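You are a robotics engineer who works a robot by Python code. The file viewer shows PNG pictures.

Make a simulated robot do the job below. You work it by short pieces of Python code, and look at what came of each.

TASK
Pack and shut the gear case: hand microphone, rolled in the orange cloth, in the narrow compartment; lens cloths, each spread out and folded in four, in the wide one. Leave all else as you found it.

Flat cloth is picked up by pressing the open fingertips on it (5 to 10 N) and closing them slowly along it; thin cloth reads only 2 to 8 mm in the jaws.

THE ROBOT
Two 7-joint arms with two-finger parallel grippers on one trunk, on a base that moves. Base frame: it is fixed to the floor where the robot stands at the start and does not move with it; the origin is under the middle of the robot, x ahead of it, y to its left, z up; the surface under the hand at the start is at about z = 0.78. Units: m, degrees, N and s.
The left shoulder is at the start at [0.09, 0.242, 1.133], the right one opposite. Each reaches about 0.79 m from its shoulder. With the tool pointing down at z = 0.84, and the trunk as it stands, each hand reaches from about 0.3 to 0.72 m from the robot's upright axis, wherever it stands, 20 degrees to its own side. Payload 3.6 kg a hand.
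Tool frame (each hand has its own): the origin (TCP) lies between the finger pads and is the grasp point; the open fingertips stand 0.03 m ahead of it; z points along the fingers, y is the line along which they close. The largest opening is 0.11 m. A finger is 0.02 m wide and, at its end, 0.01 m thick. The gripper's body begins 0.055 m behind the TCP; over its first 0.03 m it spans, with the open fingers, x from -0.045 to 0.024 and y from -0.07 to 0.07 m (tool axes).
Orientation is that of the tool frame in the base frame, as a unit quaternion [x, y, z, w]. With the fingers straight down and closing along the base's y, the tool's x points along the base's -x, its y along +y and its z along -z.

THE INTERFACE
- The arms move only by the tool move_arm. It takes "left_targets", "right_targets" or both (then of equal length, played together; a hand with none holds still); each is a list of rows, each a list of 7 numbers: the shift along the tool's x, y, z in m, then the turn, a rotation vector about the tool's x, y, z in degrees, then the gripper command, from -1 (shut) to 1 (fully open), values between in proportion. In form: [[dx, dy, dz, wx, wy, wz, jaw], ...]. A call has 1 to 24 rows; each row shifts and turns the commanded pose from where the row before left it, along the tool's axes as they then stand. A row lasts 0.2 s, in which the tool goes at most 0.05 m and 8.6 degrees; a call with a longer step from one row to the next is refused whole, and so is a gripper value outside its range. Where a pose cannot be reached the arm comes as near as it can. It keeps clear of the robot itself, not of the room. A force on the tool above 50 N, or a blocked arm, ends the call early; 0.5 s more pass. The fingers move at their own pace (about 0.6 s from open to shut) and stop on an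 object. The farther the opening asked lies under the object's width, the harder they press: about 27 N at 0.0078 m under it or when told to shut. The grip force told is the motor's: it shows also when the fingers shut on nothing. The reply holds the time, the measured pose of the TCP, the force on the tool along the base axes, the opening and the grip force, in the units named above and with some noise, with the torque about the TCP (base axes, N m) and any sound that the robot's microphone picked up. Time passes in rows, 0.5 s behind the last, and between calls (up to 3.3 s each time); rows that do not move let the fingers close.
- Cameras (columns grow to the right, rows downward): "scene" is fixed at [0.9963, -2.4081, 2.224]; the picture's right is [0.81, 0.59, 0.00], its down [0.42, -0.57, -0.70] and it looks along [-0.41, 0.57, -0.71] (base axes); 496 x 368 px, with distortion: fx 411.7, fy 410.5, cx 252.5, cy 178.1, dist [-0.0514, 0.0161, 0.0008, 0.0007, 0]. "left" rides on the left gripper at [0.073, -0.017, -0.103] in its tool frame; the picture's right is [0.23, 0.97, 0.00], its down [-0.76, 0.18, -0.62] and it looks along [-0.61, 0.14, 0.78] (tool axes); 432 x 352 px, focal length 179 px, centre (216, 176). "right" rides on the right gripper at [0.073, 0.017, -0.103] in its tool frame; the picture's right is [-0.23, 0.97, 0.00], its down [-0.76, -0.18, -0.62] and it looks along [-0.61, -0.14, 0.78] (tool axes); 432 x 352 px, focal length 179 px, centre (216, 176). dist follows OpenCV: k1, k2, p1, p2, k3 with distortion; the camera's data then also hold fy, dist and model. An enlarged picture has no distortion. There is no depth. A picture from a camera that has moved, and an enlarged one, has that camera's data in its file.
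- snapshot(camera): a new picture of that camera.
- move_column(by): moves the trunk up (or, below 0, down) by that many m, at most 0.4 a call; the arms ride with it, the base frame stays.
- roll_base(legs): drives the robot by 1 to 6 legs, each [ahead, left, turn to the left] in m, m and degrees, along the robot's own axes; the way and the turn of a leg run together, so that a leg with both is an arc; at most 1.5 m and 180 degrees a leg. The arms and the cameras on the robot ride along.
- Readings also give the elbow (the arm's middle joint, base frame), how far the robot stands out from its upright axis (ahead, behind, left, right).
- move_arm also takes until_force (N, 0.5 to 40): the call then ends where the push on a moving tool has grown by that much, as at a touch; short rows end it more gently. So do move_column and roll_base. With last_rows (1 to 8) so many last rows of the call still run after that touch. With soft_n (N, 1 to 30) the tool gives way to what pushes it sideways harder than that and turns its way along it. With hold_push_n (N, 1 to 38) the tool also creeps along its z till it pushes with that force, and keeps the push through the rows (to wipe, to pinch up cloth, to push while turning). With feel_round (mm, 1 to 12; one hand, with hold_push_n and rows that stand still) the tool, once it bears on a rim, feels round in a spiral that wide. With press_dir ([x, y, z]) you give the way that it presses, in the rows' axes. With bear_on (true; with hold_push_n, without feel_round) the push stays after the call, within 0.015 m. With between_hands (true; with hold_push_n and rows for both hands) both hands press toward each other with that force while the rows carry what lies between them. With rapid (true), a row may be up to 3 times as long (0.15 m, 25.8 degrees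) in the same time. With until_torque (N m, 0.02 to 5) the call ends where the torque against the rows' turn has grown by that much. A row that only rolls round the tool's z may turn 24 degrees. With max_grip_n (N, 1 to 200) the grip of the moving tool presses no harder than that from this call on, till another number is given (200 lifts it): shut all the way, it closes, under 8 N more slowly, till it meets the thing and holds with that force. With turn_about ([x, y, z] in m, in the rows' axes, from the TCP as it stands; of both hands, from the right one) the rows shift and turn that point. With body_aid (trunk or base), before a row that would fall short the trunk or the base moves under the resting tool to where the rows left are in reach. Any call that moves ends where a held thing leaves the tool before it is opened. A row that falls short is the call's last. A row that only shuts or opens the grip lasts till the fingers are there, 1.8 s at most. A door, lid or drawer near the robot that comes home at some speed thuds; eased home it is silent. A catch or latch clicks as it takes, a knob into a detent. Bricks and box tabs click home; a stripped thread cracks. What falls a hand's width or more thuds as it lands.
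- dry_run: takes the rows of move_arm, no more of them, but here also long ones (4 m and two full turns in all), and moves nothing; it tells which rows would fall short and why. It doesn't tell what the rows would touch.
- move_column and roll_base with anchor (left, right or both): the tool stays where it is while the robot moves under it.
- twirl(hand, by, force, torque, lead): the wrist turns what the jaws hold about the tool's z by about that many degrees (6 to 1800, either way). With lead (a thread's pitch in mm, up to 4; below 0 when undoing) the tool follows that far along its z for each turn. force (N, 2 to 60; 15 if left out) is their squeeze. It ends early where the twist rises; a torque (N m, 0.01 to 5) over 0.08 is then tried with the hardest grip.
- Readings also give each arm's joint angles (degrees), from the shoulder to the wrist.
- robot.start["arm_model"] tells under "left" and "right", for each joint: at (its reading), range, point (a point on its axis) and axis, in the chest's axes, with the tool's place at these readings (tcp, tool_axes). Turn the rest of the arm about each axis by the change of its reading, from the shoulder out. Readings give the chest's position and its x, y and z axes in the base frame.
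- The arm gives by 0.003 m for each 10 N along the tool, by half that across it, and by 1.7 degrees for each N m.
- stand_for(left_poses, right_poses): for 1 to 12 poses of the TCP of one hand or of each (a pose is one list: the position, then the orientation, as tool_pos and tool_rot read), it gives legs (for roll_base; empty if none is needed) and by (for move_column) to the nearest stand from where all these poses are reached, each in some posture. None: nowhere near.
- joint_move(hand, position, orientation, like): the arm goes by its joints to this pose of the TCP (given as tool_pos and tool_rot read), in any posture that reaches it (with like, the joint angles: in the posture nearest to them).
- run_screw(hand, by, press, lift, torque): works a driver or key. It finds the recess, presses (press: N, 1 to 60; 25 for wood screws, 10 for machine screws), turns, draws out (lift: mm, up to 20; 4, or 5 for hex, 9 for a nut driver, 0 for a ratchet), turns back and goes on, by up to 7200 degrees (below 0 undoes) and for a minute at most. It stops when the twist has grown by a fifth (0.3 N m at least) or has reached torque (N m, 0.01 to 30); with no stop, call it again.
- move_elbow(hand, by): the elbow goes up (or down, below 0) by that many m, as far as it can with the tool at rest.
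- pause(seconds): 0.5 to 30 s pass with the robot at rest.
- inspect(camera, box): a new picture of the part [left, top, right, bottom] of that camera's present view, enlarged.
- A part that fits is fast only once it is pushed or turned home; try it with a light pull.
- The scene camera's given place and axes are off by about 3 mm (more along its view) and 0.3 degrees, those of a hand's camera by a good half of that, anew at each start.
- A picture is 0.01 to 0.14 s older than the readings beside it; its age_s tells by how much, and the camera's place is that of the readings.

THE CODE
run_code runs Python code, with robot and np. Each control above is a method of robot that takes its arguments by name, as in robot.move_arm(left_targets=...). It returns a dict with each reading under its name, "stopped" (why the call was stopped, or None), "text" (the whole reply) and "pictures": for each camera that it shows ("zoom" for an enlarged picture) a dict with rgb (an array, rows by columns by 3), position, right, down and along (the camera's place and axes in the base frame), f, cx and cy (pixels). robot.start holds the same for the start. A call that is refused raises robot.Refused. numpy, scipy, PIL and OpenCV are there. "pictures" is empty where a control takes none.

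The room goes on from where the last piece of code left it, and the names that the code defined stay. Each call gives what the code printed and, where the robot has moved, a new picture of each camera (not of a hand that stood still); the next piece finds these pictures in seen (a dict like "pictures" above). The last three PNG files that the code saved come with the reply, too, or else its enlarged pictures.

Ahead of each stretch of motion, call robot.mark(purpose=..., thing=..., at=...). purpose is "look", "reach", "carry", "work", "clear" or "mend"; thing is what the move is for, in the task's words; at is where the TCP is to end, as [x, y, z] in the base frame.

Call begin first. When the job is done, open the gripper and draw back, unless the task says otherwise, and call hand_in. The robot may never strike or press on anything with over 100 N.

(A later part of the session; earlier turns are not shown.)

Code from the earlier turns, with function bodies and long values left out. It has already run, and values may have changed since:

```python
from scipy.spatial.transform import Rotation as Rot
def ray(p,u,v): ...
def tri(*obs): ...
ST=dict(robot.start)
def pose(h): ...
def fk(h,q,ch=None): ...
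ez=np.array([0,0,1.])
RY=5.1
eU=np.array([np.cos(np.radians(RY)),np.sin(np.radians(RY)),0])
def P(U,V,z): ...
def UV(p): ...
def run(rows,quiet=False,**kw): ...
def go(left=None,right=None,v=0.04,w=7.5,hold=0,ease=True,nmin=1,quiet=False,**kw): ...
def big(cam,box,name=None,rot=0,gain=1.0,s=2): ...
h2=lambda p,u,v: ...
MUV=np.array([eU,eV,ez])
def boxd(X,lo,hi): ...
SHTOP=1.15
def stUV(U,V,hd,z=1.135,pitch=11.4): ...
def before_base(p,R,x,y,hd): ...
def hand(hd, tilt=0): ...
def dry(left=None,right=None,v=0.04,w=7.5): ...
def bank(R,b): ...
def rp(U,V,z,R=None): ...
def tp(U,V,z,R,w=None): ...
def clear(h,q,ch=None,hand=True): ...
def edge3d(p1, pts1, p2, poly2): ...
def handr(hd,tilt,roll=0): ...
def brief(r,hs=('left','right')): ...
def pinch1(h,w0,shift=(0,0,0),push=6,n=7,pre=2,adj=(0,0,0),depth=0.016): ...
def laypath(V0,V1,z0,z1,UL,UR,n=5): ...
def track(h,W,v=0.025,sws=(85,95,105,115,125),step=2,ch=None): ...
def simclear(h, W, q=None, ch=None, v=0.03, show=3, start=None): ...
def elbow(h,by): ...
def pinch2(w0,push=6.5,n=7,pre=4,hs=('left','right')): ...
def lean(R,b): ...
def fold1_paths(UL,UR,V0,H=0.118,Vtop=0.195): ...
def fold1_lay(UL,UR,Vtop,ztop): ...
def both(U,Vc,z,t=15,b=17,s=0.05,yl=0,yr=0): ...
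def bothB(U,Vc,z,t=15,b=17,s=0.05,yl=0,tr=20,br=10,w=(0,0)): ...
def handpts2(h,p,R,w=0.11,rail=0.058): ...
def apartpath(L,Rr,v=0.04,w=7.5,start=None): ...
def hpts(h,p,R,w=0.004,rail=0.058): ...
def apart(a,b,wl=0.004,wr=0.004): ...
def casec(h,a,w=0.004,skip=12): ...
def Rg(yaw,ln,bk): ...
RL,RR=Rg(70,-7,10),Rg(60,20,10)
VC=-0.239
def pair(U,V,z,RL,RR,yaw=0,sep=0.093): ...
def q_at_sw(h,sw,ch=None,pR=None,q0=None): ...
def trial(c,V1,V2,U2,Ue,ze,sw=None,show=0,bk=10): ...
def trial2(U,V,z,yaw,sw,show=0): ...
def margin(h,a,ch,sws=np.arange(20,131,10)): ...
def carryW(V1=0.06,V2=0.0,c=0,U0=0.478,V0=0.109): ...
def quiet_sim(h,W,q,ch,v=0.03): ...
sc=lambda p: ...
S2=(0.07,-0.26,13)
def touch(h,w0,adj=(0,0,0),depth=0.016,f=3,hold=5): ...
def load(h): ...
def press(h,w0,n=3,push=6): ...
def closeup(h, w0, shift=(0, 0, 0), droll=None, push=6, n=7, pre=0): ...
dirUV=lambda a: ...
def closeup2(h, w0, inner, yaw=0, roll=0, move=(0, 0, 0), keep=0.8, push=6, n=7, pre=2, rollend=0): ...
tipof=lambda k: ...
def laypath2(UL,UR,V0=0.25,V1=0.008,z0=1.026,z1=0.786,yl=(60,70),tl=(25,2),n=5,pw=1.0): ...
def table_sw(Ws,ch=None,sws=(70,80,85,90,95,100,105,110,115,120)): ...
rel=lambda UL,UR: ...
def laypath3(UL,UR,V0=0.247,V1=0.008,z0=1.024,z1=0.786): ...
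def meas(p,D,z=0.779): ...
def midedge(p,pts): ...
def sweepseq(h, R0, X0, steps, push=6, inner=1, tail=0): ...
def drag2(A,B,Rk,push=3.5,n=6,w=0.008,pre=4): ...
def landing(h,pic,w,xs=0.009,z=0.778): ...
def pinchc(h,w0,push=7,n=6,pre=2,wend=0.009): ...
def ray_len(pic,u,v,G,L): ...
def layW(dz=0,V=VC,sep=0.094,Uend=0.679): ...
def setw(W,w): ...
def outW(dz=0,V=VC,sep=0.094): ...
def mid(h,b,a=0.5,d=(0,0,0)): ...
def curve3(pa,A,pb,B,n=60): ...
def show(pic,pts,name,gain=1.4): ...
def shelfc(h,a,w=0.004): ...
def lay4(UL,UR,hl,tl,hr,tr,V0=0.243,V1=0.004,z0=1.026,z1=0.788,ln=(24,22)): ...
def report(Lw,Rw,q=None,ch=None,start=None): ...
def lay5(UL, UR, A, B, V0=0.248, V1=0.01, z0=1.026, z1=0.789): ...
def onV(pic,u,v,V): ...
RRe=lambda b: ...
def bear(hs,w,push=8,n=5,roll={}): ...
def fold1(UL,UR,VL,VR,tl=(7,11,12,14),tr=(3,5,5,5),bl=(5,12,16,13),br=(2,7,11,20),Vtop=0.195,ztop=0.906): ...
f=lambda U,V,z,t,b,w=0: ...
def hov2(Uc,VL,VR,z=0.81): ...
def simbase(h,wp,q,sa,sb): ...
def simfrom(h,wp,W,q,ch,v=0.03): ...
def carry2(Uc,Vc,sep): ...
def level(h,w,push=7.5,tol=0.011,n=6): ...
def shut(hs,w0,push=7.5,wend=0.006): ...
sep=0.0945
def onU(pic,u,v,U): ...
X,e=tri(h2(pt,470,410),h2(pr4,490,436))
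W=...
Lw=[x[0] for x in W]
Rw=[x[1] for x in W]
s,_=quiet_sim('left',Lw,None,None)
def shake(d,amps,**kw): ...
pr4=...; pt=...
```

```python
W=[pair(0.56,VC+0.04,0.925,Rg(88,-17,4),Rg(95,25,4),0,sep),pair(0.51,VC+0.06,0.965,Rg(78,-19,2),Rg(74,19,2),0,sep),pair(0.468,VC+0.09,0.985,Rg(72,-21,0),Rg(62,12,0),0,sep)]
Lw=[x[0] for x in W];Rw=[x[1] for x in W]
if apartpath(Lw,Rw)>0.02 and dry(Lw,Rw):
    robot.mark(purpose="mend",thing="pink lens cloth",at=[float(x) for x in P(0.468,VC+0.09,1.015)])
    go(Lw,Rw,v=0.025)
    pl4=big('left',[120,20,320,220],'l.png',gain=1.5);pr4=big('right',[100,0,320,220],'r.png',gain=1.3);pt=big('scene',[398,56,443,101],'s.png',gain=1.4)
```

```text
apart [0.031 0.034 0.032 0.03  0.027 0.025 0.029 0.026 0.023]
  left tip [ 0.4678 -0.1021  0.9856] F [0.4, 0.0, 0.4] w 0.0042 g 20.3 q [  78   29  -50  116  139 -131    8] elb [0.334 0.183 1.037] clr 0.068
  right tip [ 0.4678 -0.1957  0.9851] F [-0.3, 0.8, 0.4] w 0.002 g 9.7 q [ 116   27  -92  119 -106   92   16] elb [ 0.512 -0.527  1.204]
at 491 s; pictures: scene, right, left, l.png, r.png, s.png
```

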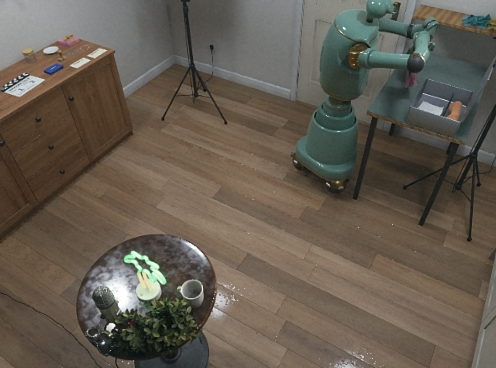

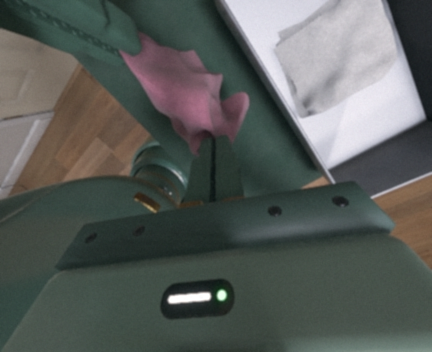

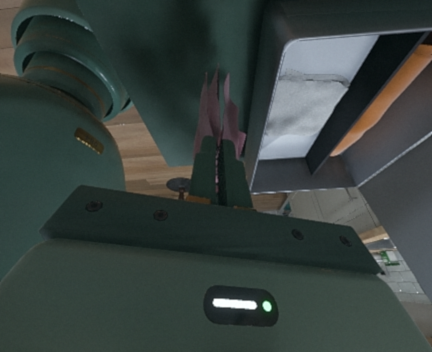

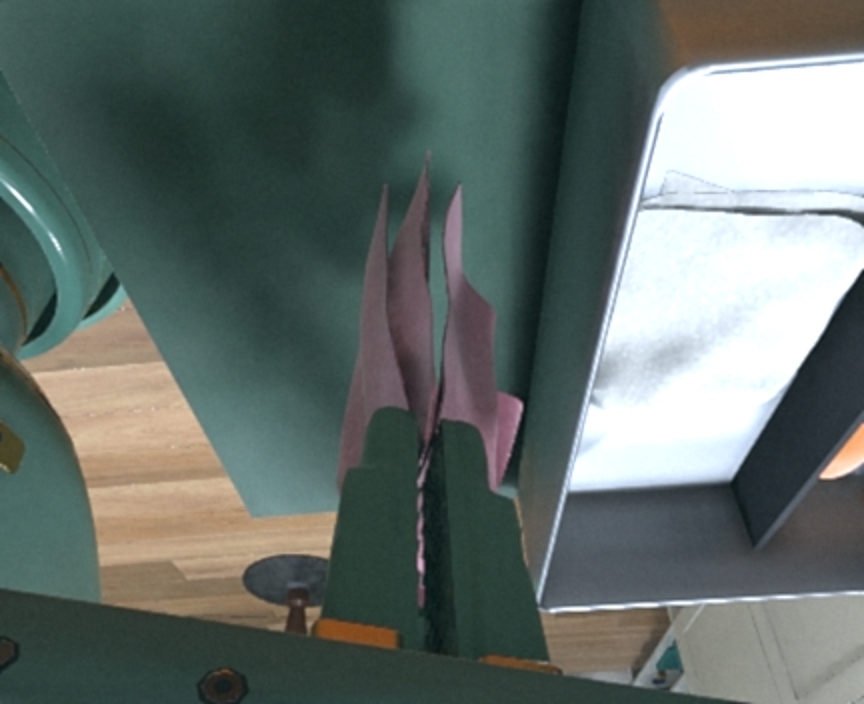

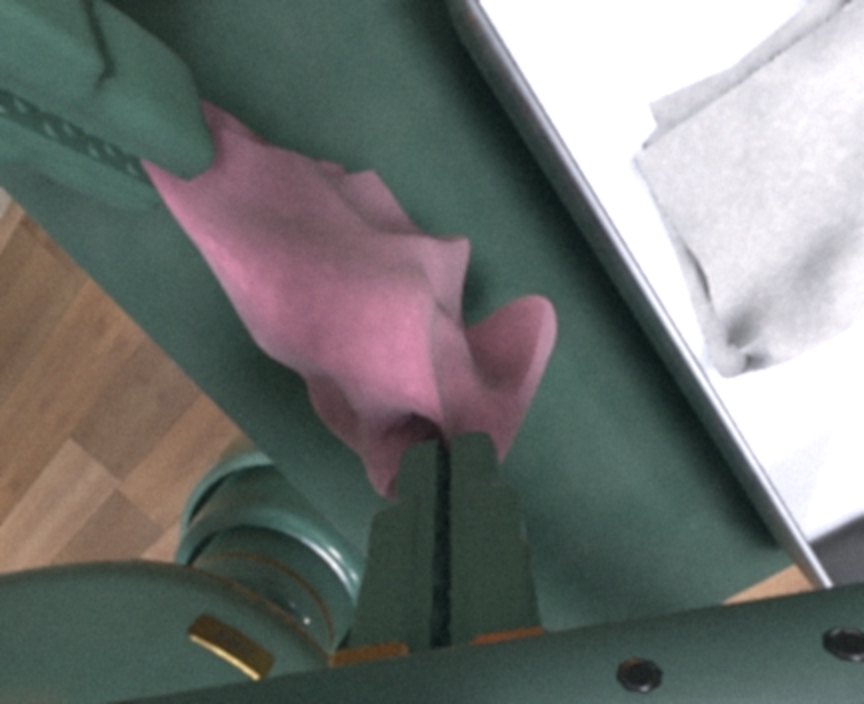

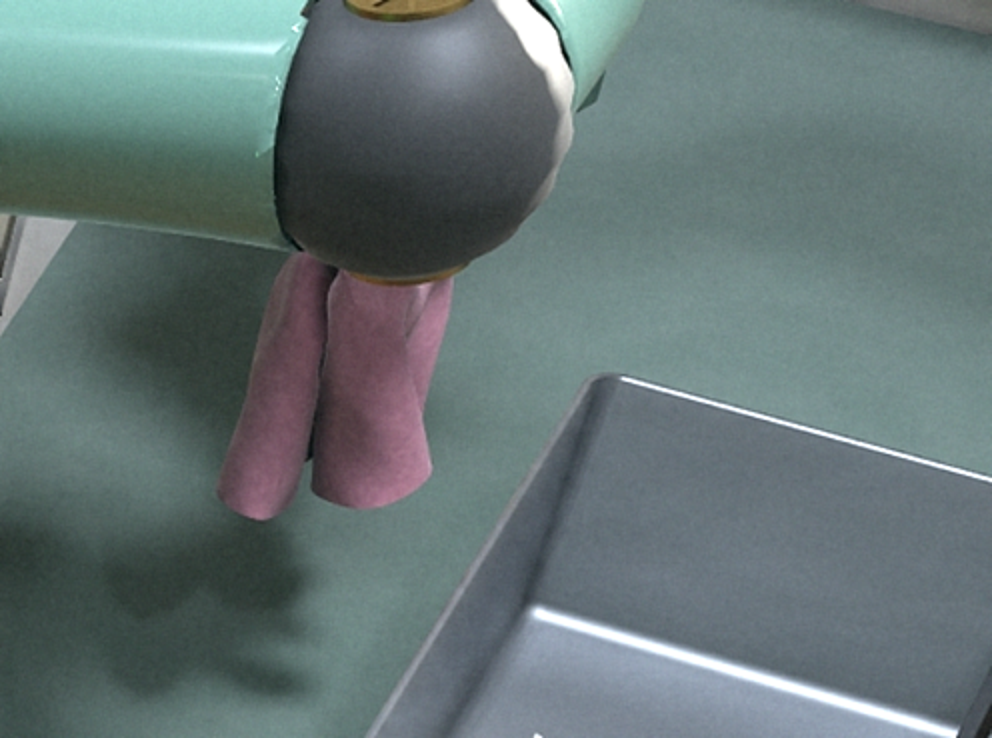

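```python
GL=tipof(pose('left'));GR=tipof(pose('right'))
pl4=big('left',[170,40,290,190],'l.png',gain=1.7);pr4=big('right',[150,40,270,150],'r.png',gain=1.4);pt=big('scene',[404,66,422,92],'s.png',gain=1.7)
```

```text
at 491 s; pictures: l.png, r.png, s.png
```

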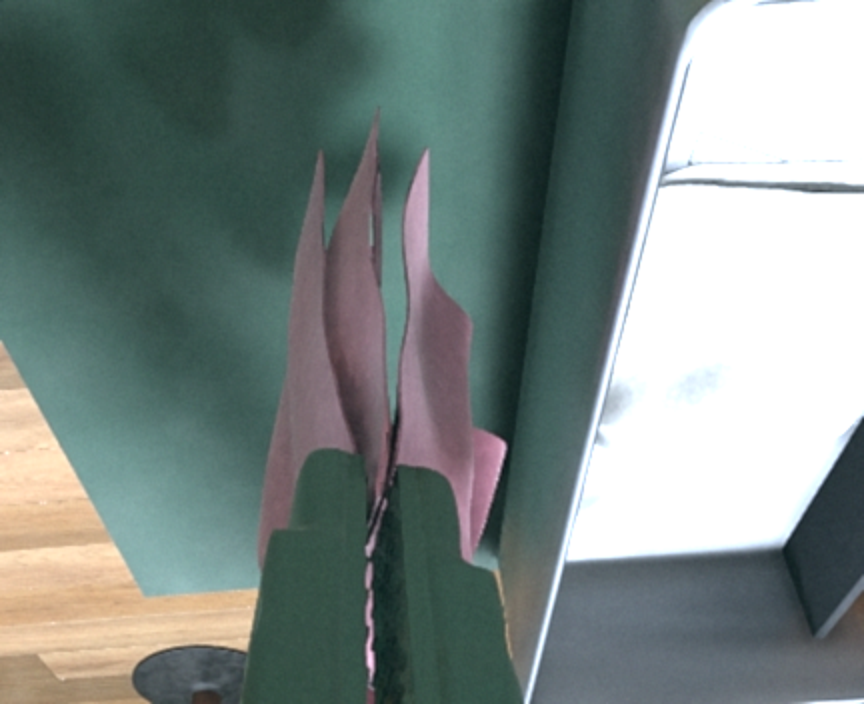

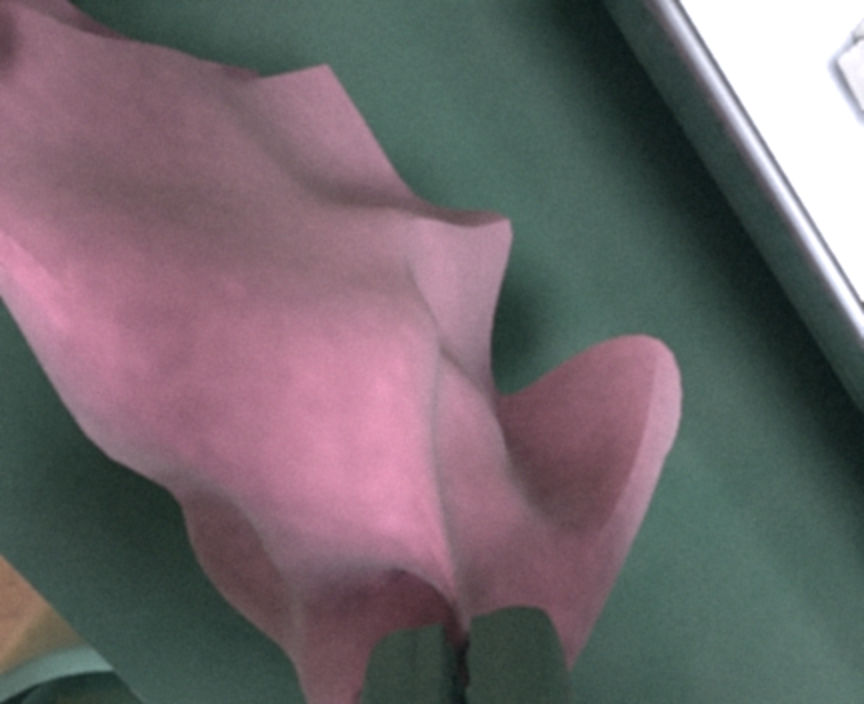

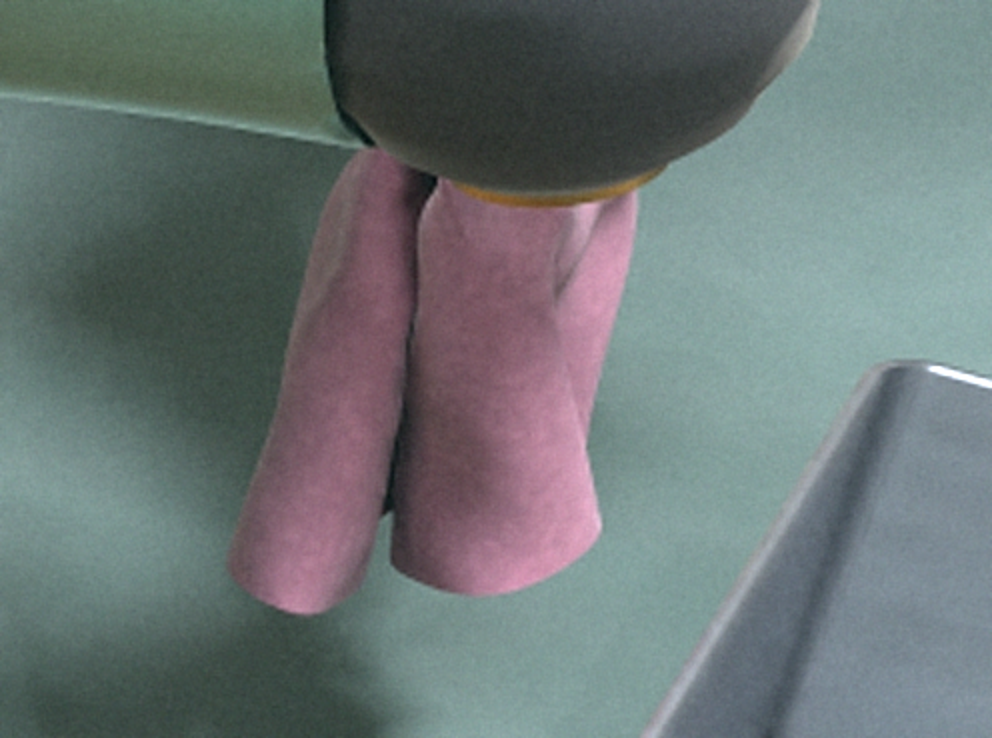

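```python
for n,o in {'crest':[(pr4,668,350),(pt,601,525),(pl4,505,443)],'far open outer':[(pr4,328,66),(pl4,428,149)],'flute2':[(pr4,511,222),(pl4,472,322)]}.items():
    X,e=tri(*[h2(*x) for x in o]);print(n,np.round(UV(X),3),e)
for n,uv in {'far left':(392,562),'far mid':(480,596),'near left':(229,568),'near mid':(305,614)}.items():
    o,d=ray(pt,uv[0]/2,uv[1]/2)
    print(n,[np.round(UV(o+d*((z-o[2])/d[2])),3).tolist() for z in(0.865,0.875,0.885)])
print(ray_len(pl4,321,150,GL,0.125)[1],ray_len(pl4,379,107,GL,0.125)[1],np.round(UV(GR),3))
```

```text
crest [ 0.508 -0.187  0.896] [0.0003, 0.0012, 0.001]
far open outer [ 0.486 -0.108  0.868] [0.0001, 0.0001]
flute2 [ 0.498 -0.151  0.881] [0.0003, 0.0003]
far left [[0.465, -0.171, 0.865], [0.468, -0.188, 0.875], [0.47, -0.205, 0.885]]
far mid [[0.485, -0.175, 0.865], [0.488, -0.192, 0.875], [0.49, -0.209, 0.885]]
near left [[0.436, -0.191, 0.865], [0.438, -0.208, 0.875], [0.441, -0.225, 0.885]]
near mid [[0.455, -0.201, 0.865], [0.458, -0.217, 0.875], [0.46, -0.234, 0.885]]
[ 0.459 -0.109  0.861] [ 0.475 -0.1    0.861] [ 0.468 -0.196  0.985]
at 491 s; pictures: none, as the robot has not moved
```

```python
W=[pair(0.474,VC+0.012,0.958,Rg(72,-19,3),Rg(62,14,3),0,sep),pair(0.525,VC,0.935,Rg(72,-16,6),Rg(62,16,6),0,sep),pair(0.585,VC,0.897,Rg(72,-13,7),Rg(62,18,7),0,sep)]
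Lw=[x[0] for x in W];Rw=[x[1] for x in W]
if apartpath(Lw,Rw)>0.02 and dry(Lw,Rw):
    robot.mark(purpose="carry",thing="pink lens cloth",at=[float(x) for x in P(0.679,VC,0.84)])
    go(Lw,Rw,v=0.02)
    pr4=big('right',[60,20,300,240],'r.png',gain=1.3);pt=big('scene',[405,84,433,109],'s.png',gain=1.7);pl4=big('left',[60,60,300,240],'l.png',gain=1.5)
```

```text
apart [0.022 0.023 0.024 0.024 0.024 0.024 0.024]
  left tip [ 0.5845 -0.1921  0.8972] F [0.3, -0.6, 0.3] w 0.0042 g 20.3 q [  70    2  -52   87  103 -132   -8] elb [0.376 0.045 0.985] clr 0.216
  right tip [ 0.5859 -0.2867  0.8969] F [-0.5, 0.8, 0.4] w 0.002 g 8.7 q [ 106   48 -101  116 -115   74   -2] elb [ 0.484 -0.632  1.144]
at 495 s; pictures: scene, right, left, r.png, s.png, l.png
```

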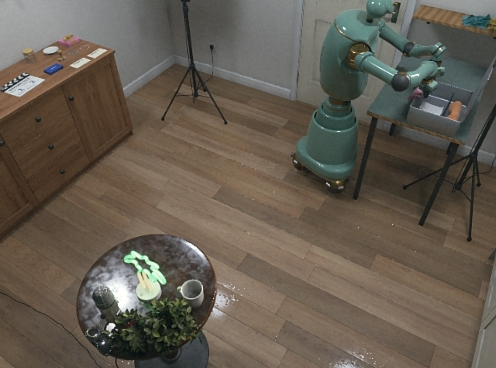

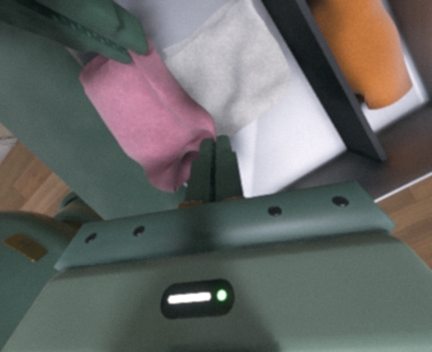

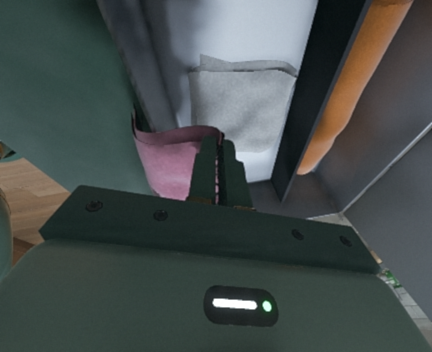

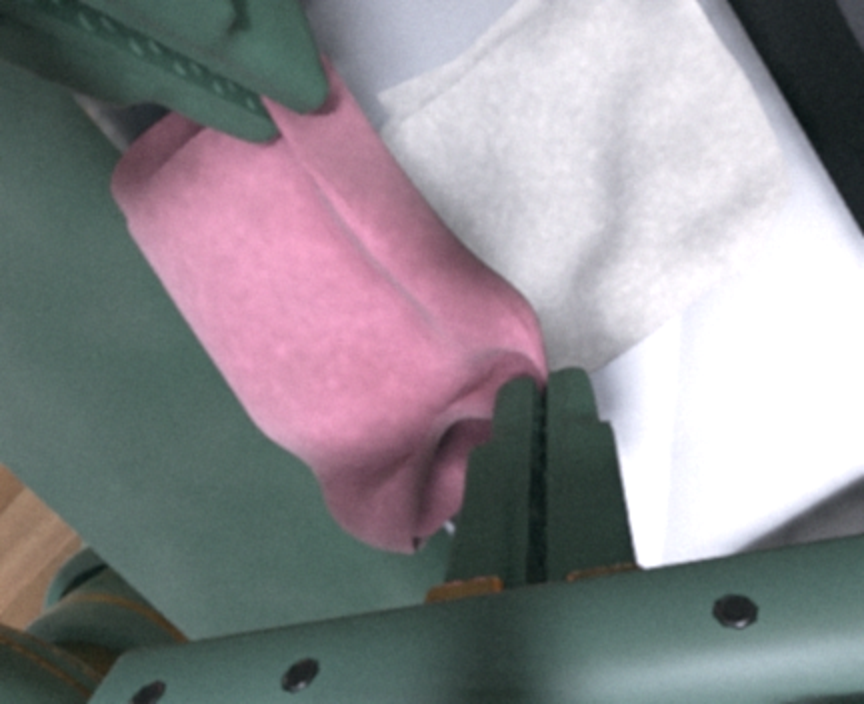

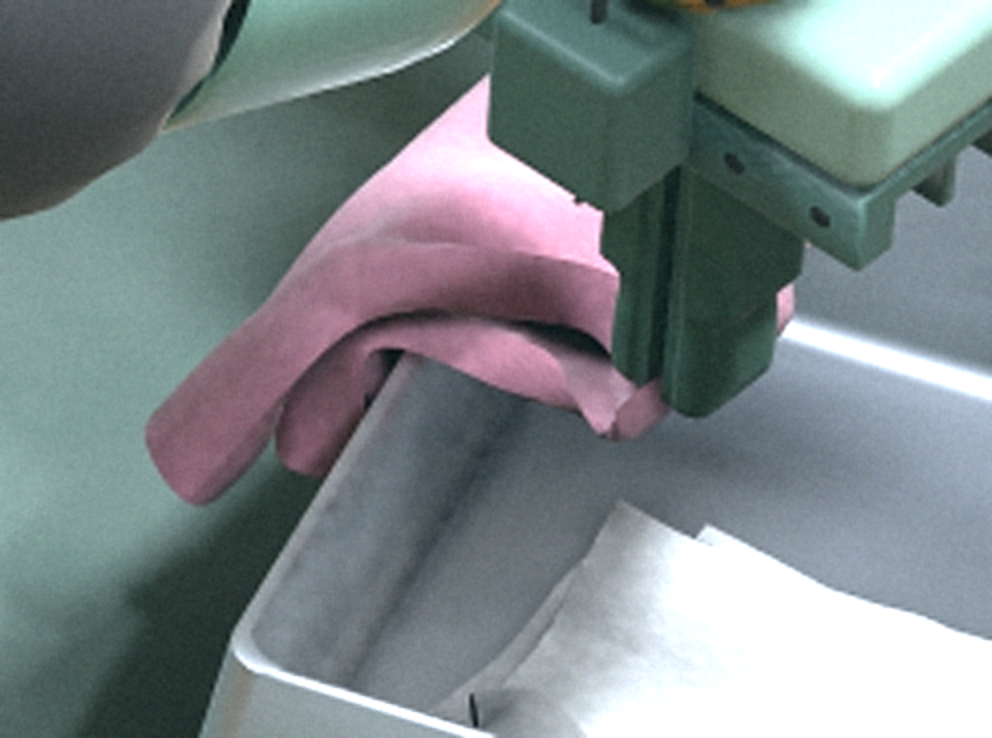

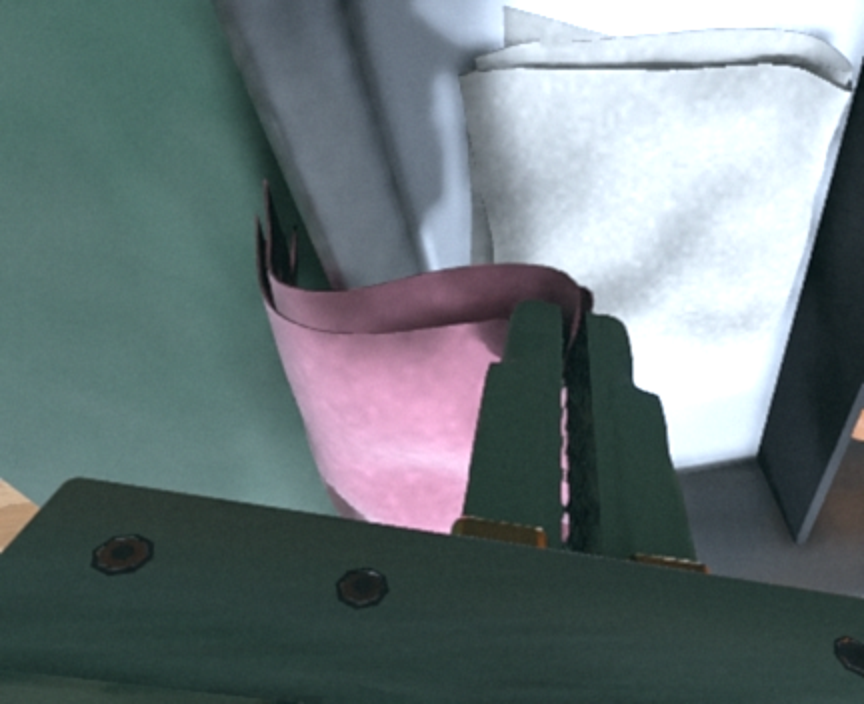

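```python
W=layW(dz=0.012,sep=sep)[2:]
Lw=[x[0] for x in W];Rw=[x[1] for x in W]
if apartpath(Lw,Rw)>0.02 and dry(Lw,Rw):
    r=go(Lw,Rw,v=0.012,until_force=6)
    p3=big('scene',[410,88,460,128],'s.png',gain=1.3);pl=big('left',[20,40,340,280],'l.png',gain=1.3);pr=big('right',[20,0,340,260],'r.png')
```

```text
apart [0.023 0.024 0.024 0.024 0.024]
  left tip [ 0.6799 -0.1909  0.8082] F [0.1, -0.9, 0.2] w 0.0039 g 20.0 q [  74  -11  -53   48   74 -104  -45] elb [ 0.389 -0.025  1.005] clr 0.264
  right tip [ 0.6778 -0.2855  0.8088] F [-0.4, 0.8, 0.3] w 0.002 g 9.1 q [  94   41 -100   91 -112   62  -14] elb [ 0.498 -0.599  1.091]
at 501 s; pictures: scene, right, left, s.png, l.png, r.png
```

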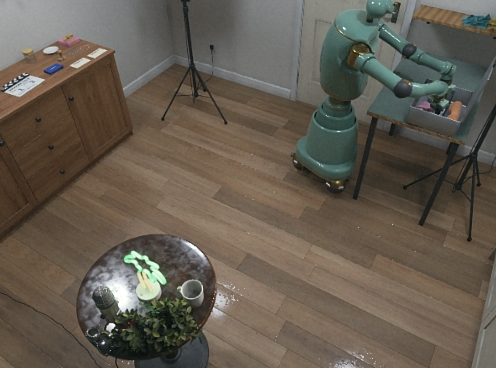

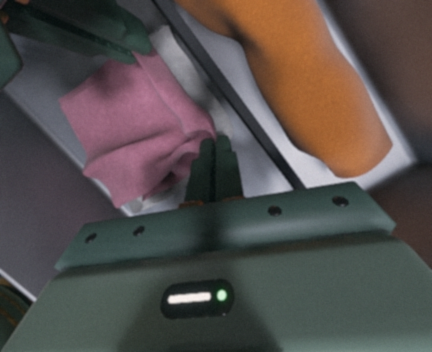

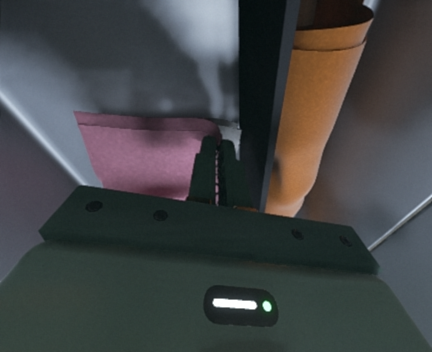

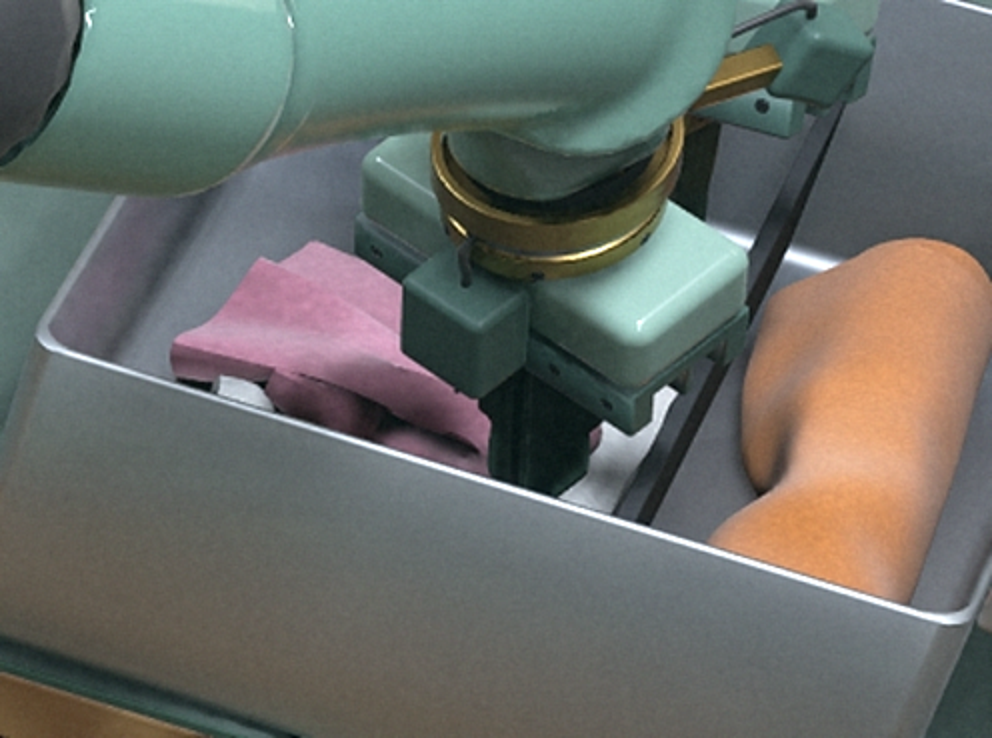

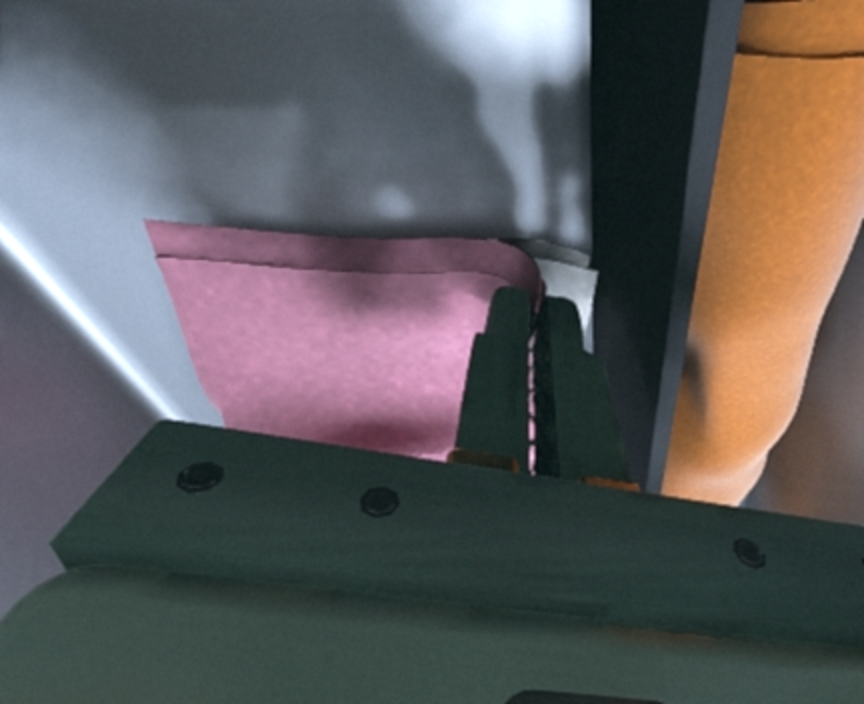

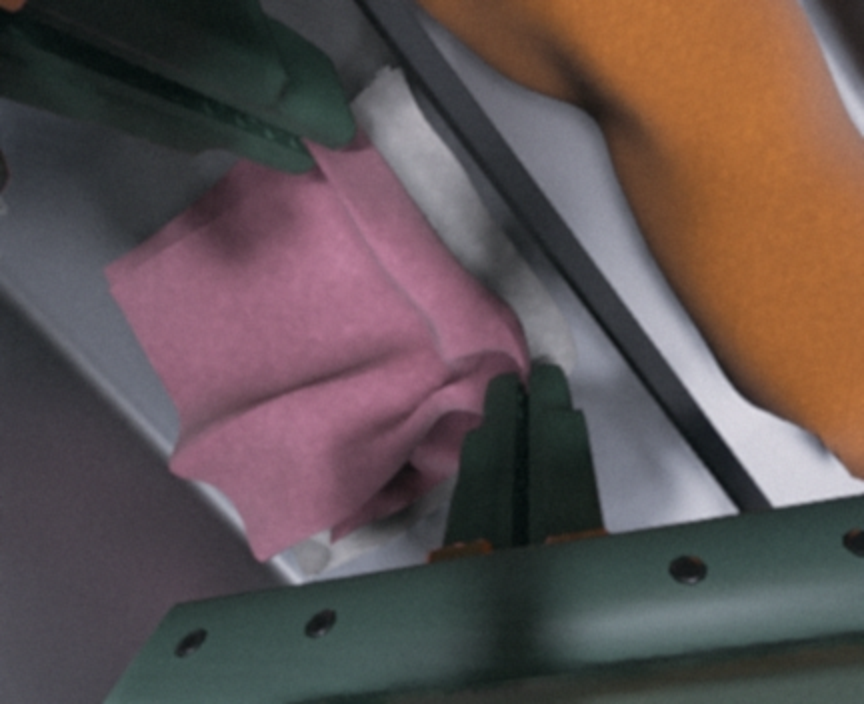

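```python
W=[pair(0.684,VC,0.808,RL,RR,0,sep)]+setw([pair(0.686,VC,0.809,RL,RR,0,sep)],0.012)+outW(0.012)[1:]
W[2]=setw([pair(0.689,VC,0.824,RL,RR,0,sep+0.004)],0.014)[0]
Lw=[x[0] for x in W];Rw=[x[1] for x in W]
print([(round(casec('left',a,0.014),3),round(casec('right',b,0.014),3)) for a,b in W])
if dry(Lw,Rw):
    robot.mark(purpose="clear",thing="pink lens cloth",at=[float(x) for x in P(0.62,VC,1.0)])
    go(Lw[:2],Rw[:2],v=0.004,nmin=3,hold=1,quiet=True,until_force=6)
    r=go(Lw[2:],Rw[2:],v=0.025)
    p3=big('scene',[410,88,460,128],'s.png',gain=1.3);pl=big('left',[130,40,290,180],'l.png',gain=1.2);pr=big('right',[130,20,290,170],'r.png')
```

```text
[(np.float64(0.027), np.float64(0.024)), (np.float64(0.028), np.float64(0.024)), (np.float64(0.043), np.float64(0.026)), (np.float64(0.078), np.float64(0.054)), (np.float64(0.153), np.float64(0.145))]
  left tip [ 0.6197 -0.1765  0.9698] F [0.8, -0.1, -0.3] w 0.0151 g 0.1 q [  82   -1  -50   79  110 -141  -11] elb [0.401 0.034 1.042] clr 0.214
  right tip [ 0.6199 -0.3025  0.97  ] F [0.2, 0.0, -0.4] w 0.0151 g 0.0 q [ 114   51  -97  112 -108   79  -10] elb [ 0.471 -0.647  1.173]
at 504 s; pictures: scene, right, left, s.png, l.png, r.png
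```

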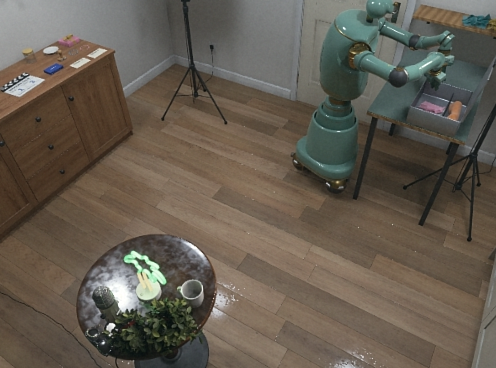

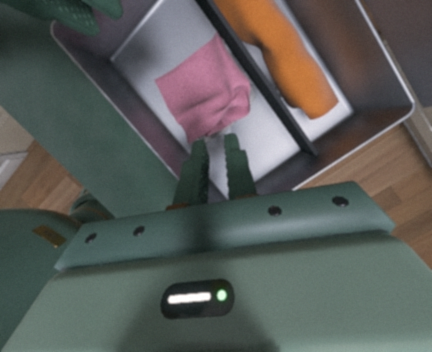

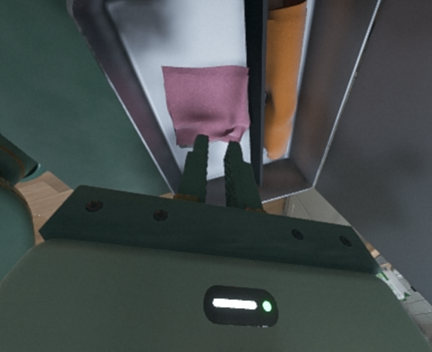

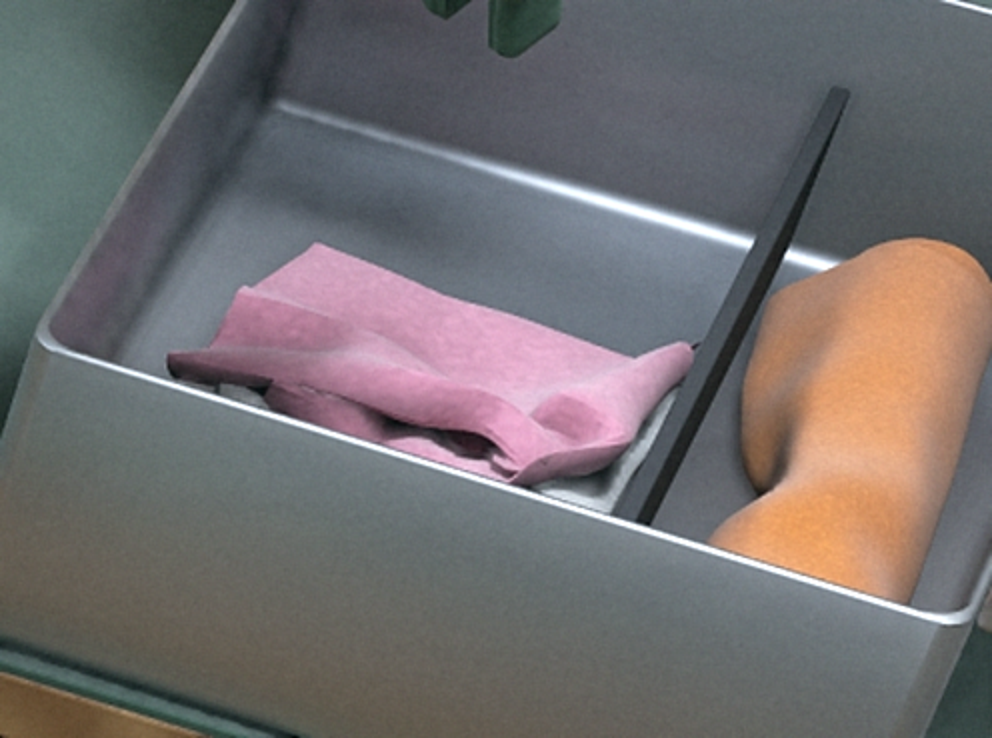

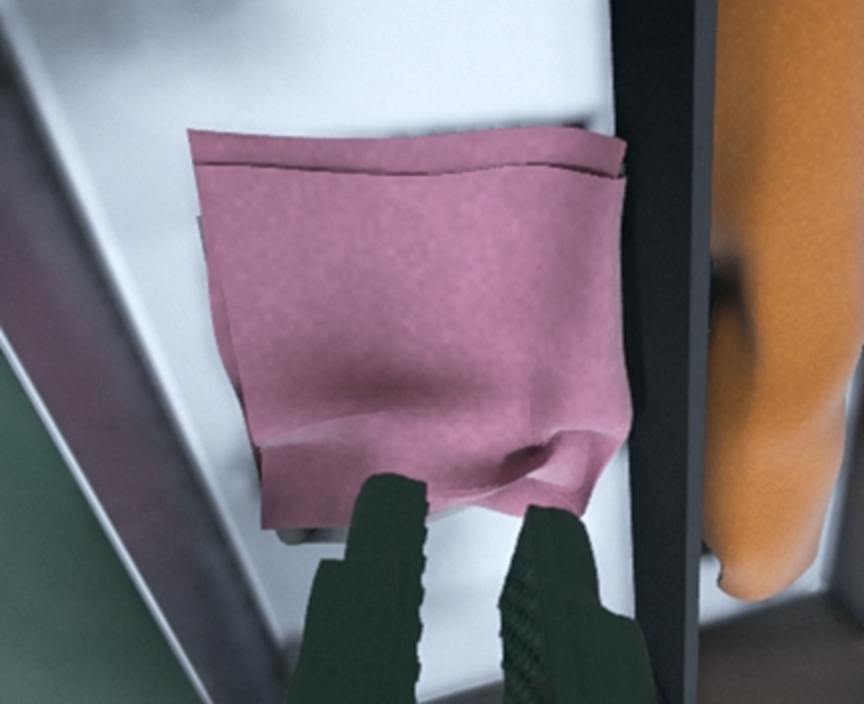

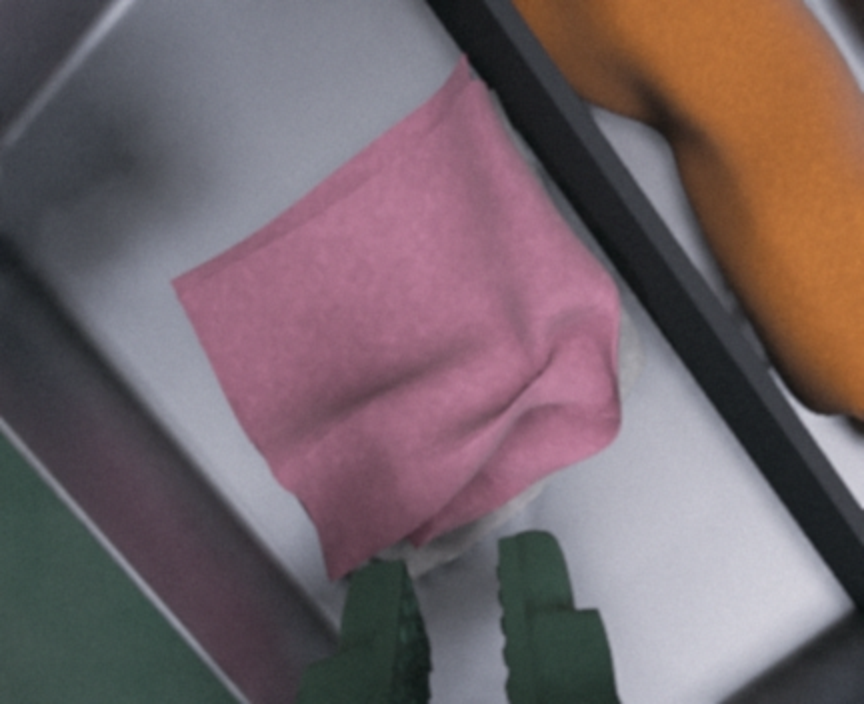

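```python
for n,o in {'open tail':[(pl,188,128),(pr,173,283),(p3,316,241)],'open fold':[(pl,627,143),(pr,464,56),(p3,688,343)],'spine tail':[(pl,262,529),(pr,330,580),(p3,168,357)],'wave':[(pl,255,443),(pr,278,475),(p3,240,288)],'closed corner':[(pl,585,513),(pr,617,440),(p3,520,482)],'hump':[(pl,560,432),(pr,553,352),(p3,535,405)]}.items():
    X,e=tri(*[h2(*x) for x in o]);print(n,np.round(UV(X),3),e)
pw=big('scene',[285,60,425,195],'s.png',gain=1.3)
print(ST['robot x, y, heading'],UV([*ST['robot x, y, heading'][:2],0]))
```

```text
open tail [ 0.58  -0.151  0.783] [0.0003, 0.0014, 0.0014]
open fold [ 0.703 -0.18   0.804] [0.0011, 0.0021, 0.0028]
spine tail [ 0.557 -0.274  0.805] [0.0017, 0.002, 0.0011]
wave [ 0.569 -0.235  0.812] [0.0022, 0.0031, 0.0016]
closed corner [ 0.674 -0.302  0.814] [0.0037, 0.0033, 0.0006]
hump [ 0.67  -0.264  0.817] [0.0021, 0.0022, 0.0025]
[0.0912, -0.2557, 18.2] [ 0.0681 -0.2628  0.    ]
at 504 s; pictures: s.png
```

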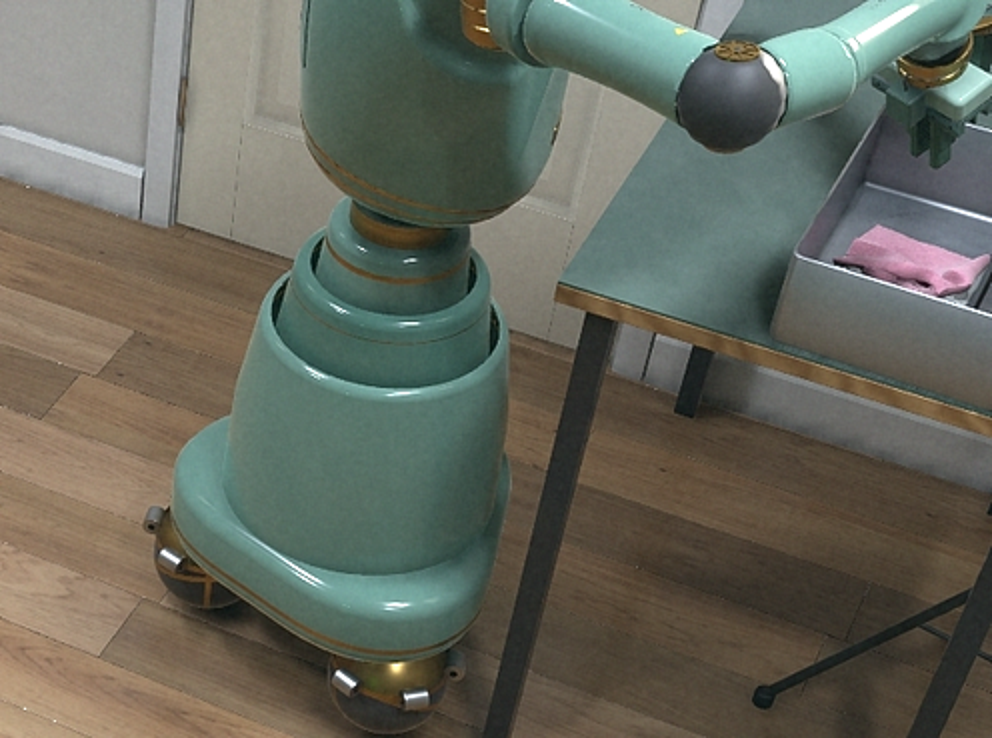

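```python
B0=np.array([*ST['robot x, y, heading'][:2],0]);fw=dirUV(13)
for n,uv in {'chest front':(559,125),'chest low front':(520,205),'chest bottom':(465,222),'collar':(490,290),'cone':(510,340)}.items():
    o,d=ray(pw,uv[0]/2,uv[1]/2);rt=np.array(pw['right']);rt=rt/np.linalg.norm(rt);nrm=np.cross(rt,ez);t=((B0-o)@nrm)/(d@nrm);X=o+d*t;print(n,round((X-B0)@rt,3),round(X[2],3))
```

```text
chest front 0.154 0.811
chest low front 0.129 0.701
chest bottom 0.067 0.677
collar 0.115 0.576
cone 0.154 0.498
at 504 s; pictures: none, as the robot has not moved
```

```python
def best(h,U,V,ch,hs,ts):
    return {(hd,tl):margin(h,tp(U,V,1.10,hand(hd,tl)),ch,np.arange(60,151,15)) for hd in hs for tl in ts}
for st in[(0.11,-0.10,36),(0.11,-0.05,33),(0.11,-0.05,42),(0.11,0.0,30),(0.11,0.0,40),(0.11,0.05,30),(0.11,0.05,40),(0.11,0.10,30),(0.11,0.10,22)]:
    ch=stUV(*st);print(st)
    for n,h,U_,V_,hs in[('tealL','left',0.625,0.338,(0,)),('tealR','right',0.72,0.335,(20,45,70)),('yelL','left',0.767,0.342,(0,)),('yelR','right',0.865,0.335,(45,))]:
        r=best(h,U_,V_,ch,hs,(5,20,35,50))
        print('   ',n,' | '.join('%d: '%hd+' '.join('%3d'%max(-9,r[(hd,tl)][0]) for tl in(5,20,35,50)) for hd in hs))
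```

```text
(0.11, -0.1, 36)
    tealL 0:  -9  24  22  17
    tealR 20:  -9  -9  -9  13 | 45:  -9  -9   5  28 | 70:  -9  -9   2  35
    yelL 0:  -9  -9  -9  -2
    yelR 45:  -9  -9  -9  -9
(0.11, -0.05, 33)
    tealL 0:   0  15  18  12
    tealR 20:  -9  -9  10  19 | 45:  -9  -9  25  33 | 70:  -9  -9  22  42
    yelL 0:  -9  -9  -9  15
    yelR 45:  -9  -9  -9  -9
(0.11, -0.05, 42)
    tealL 0:  -9  16  20  15
    tealR 20:  -9   3  31  23 | 45:  -9  14  40  26 | 70:  -9  12  41  45
    yelL 0:  -9  -9  -9  -9
    yelR 45:  -9  -9  -9  23
(0.11, 0.0, 30)
    tealL 0:  16   8  -4  -9
    tealR 20:  -9  -9  22  23 | 45:  -9   1  32  32 | 70:  -9  -7  34  44
    yelL 0:  -9  -9   0  16
    yelR 45:  -9  -9  -9  10
(0.11, 0.0, 40)
    tealL 0:  -9  16   2  -8
    tealR 20:  -9  26  34  22 | 45:  -9  32  41  23 | 70:  -9  29  45  41
    yelL 0:  -9  -9  -9   6
    yelR 45:  -9  -9   3  36
(0.11, 0.05, 30)
    tealL 0:   4  -9  -9  -9
    tealR 20:  -9  23  32  23 | 45:  -9  28  37  33 | 70:  -9  25  46  48
    yelL 0:  -9  -9   6   0
    yelR 45:  -9  -9  -9  30
(0.11, 0.05, 40)
    tealL 0:  -9   5  -9  -9
    tealR 20:  19  40  29  17 | 45:  20  38  33  26 | 70:  19  42  44  42
    yelL 0:  -9  -9  -9   6
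    yelR 45:  -9  -9  26  32
(0.11, 0.1, 30)
    tealL 0:  -2  -9  -9  -9
    tealR 20:  13  36  35  23 | 45:  14  42  41  25 | 70:  13  40  46  44
    yelL 0:  -9  -9   7  -9
    yelR 45:  -9  -9  18  43
(0.11, 0.1, 22)
    tealL 0:  -9  -9  -9  -9
    tealR 20:  -9  22  30  23 | 45:  -9  27  37  34 | 70:  -9  24  42  50
    yelL 0:  -9  -9  -6  -9
    yelR 45:  -9  -9  -9  27
at 504 s; pictures: none, as the robot has not moved
```

```python
SHU=0.60
S3=(0.11,-0.04,41);ch3=stUV(*S3);XS3=P(S3[0],S3[1],0)
def lidc(h,a,w=0.03): return boxd(hpts(h,a[0],a[1],w)@MUV.T,[0.82,-0.425,0.88],[0.88,-0.068,1.2]).min()
def sweepcheck(ql,qr,sa,sb):
    for a_ in np.linspace(0,1,7):
        s=np.array(sa)+(np.array(sb)-np.array(sa))*a_;ch=stUV(*s);o=[]
        for h,q in(('left',ql),('right',qr)):
            p,R,pts,_=fk(h,q,ch);wp=(p,Rot.from_matrix(R));o.append('%s arm %.0f shelf %.0f lid %.0f tip %s'%(h[0],1000*clear(h,q,ch,hand=False),1000*shelfc(h,wp,0.03),1000*lidc(h,wp),np.round(UV(tipof(wp)),2)))
        print(np.round(s,2),' | '.join(o),np.round(UV(fk('left',ql,ch)[2][3]),2))
HL=tp(0.555,0.29,1.175,hand(15,26),0.028);HR=tp(0.70,0.285,1.175,hand(42,32),0.028)
bl=before_base(HL[0],HL[1],XS3[0],XS3[1],S3[2]+RY)+(HL[2],);br=before_base(HR[0],HR[1],XS3[0],XS3[1],S3[2]+RY)+(HR[2],)
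print(np.round(UV(tipof(bl)),3),np.round(UV(tipof(br)),3),apart(HL,HR,0.03,0.03))
ql=simclear('left',[bl]);qr=simclear('right',[br]);apartpath([bl],[br])
sweepcheck(ql,qr,S2,S3);print(dry([bl],[br]),SHTOP)
```

```text
[ 0.616 -0.179  1.175] [ 0.742 -0.252  1.175] 0.03048600953108786
   0 [ 0.61 -0.17  1.01] err0.000 sw73 clr205 [  85    0  -53   79  112 -138  -15] [0.4  0.04 1.06]
   3 [ 0.61 -0.17  1.06] err0.000 sw85 clr198 [  94    1  -57   80  118 -138  -32] [0.41 0.05 1.11]
   6 [ 0.61 -0.17  1.12] err0.000 sw95 clr202 [ 103    2  -59   79  122 -138  -51] [0.41 0.05 1.15]
   9 [ 0.6  -0.18  1.17] err0.000 sw102 clr213 [ 109    2  -58   78  124 -138  -72] [0.41 0.05 1.19]
   11 [ 0.6  -0.18  1.2 ] err0.000 sw105 clr221 [ 112    1  -56   77  125 -138  -84] [0.4  0.05 1.21]
left min clearance 198 mm max err 0.000 end swivel 105
   0 [ 0.62 -0.31  1.01] err0.000 sw97 clr627 [ 115   50  -97  110 -109   80   -8] [ 0.47 -0.64  1.18]
   3 [ 0.66 -0.29  1.09] err0.000 sw102 clr609 [ 122   42  -95  101 -113   87    7] [ 0.48 -0.61  1.22]
   6 [ 0.71 -0.27  1.16] err0.000 sw112 clr592 [ 130   31  -96   85 -117   95   16] [ 0.49 -0.55  1.26]
   8 [ 0.73 -0.26  1.2 ] err0.000 sw119 clr585 [ 133   24  -97   74 -118   99   18] [ 0.48 -0.52  1.28]
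right min clearance 585 mm max err 0.000 end swivel 119
apart [0.05  0.045 0.031 0.017 0.023 0.025 0.025 0.022 0.019 0.021 0.035 0.03 ]
[ 0.07 -0.26 13.  ] l arm 220 shelf 421 lid 189 tip [ 0.62 -0.18  1.18] | r arm 584 shelf 521 lid 63 tip [ 0.74 -0.25  1.18] [0.4  0.05 1.21]
[ 0.08 -0.22 17.67] l arm 164 shelf 351 lid 192 tip [ 0.61 -0.1   1.18] | r arm 511 shelf 434 lid 57 tip [ 0.75 -0.16  1.18] [0.38 0.11 1.21]
[ 0.08 -0.19 22.33] l arm 115 shelf 284 lid 205 tip [ 0.61 -0.02  1.18] | r arm 440 shelf 345 lid 56 tip [ 0.75 -0.07  1.18] [0.36 0.17 1.21]
[ 0.09 -0.15 27.  ] l arm 77 shelf 219 lid 234 tip [0.6  0.06 1.18] | r arm 373 shelf 259 lid 92 tip [0.74 0.02 1.18] [0.34 0.23 1.21]
[ 0.1  -0.11 31.67] l arm 55 shelf 149 lid 285 tip [0.59 0.14 1.18] | r arm 306 shelf 178 lid 151 tip [0.73 0.11 1.18] [0.31 0.28 1.21]
[ 0.1  -0.08 36.33] l arm 58 shelf 92 lid 343 tip [0.57 0.22 1.18] | r arm 246 shelf 109 lid 218 tip [0.72 0.2  1.18] [0.29 0.34 1.21]
[ 0.11 -0.04 41.  ] l arm 49 shelf 74 lid 404 tip [0.55 0.29 1.18] | r arm 199 shelf 74 lid 292 tip [0.7  0.28 1.18] [0.26 0.39 1.21]
True 1.15
at 504 s; pictures: scene
```

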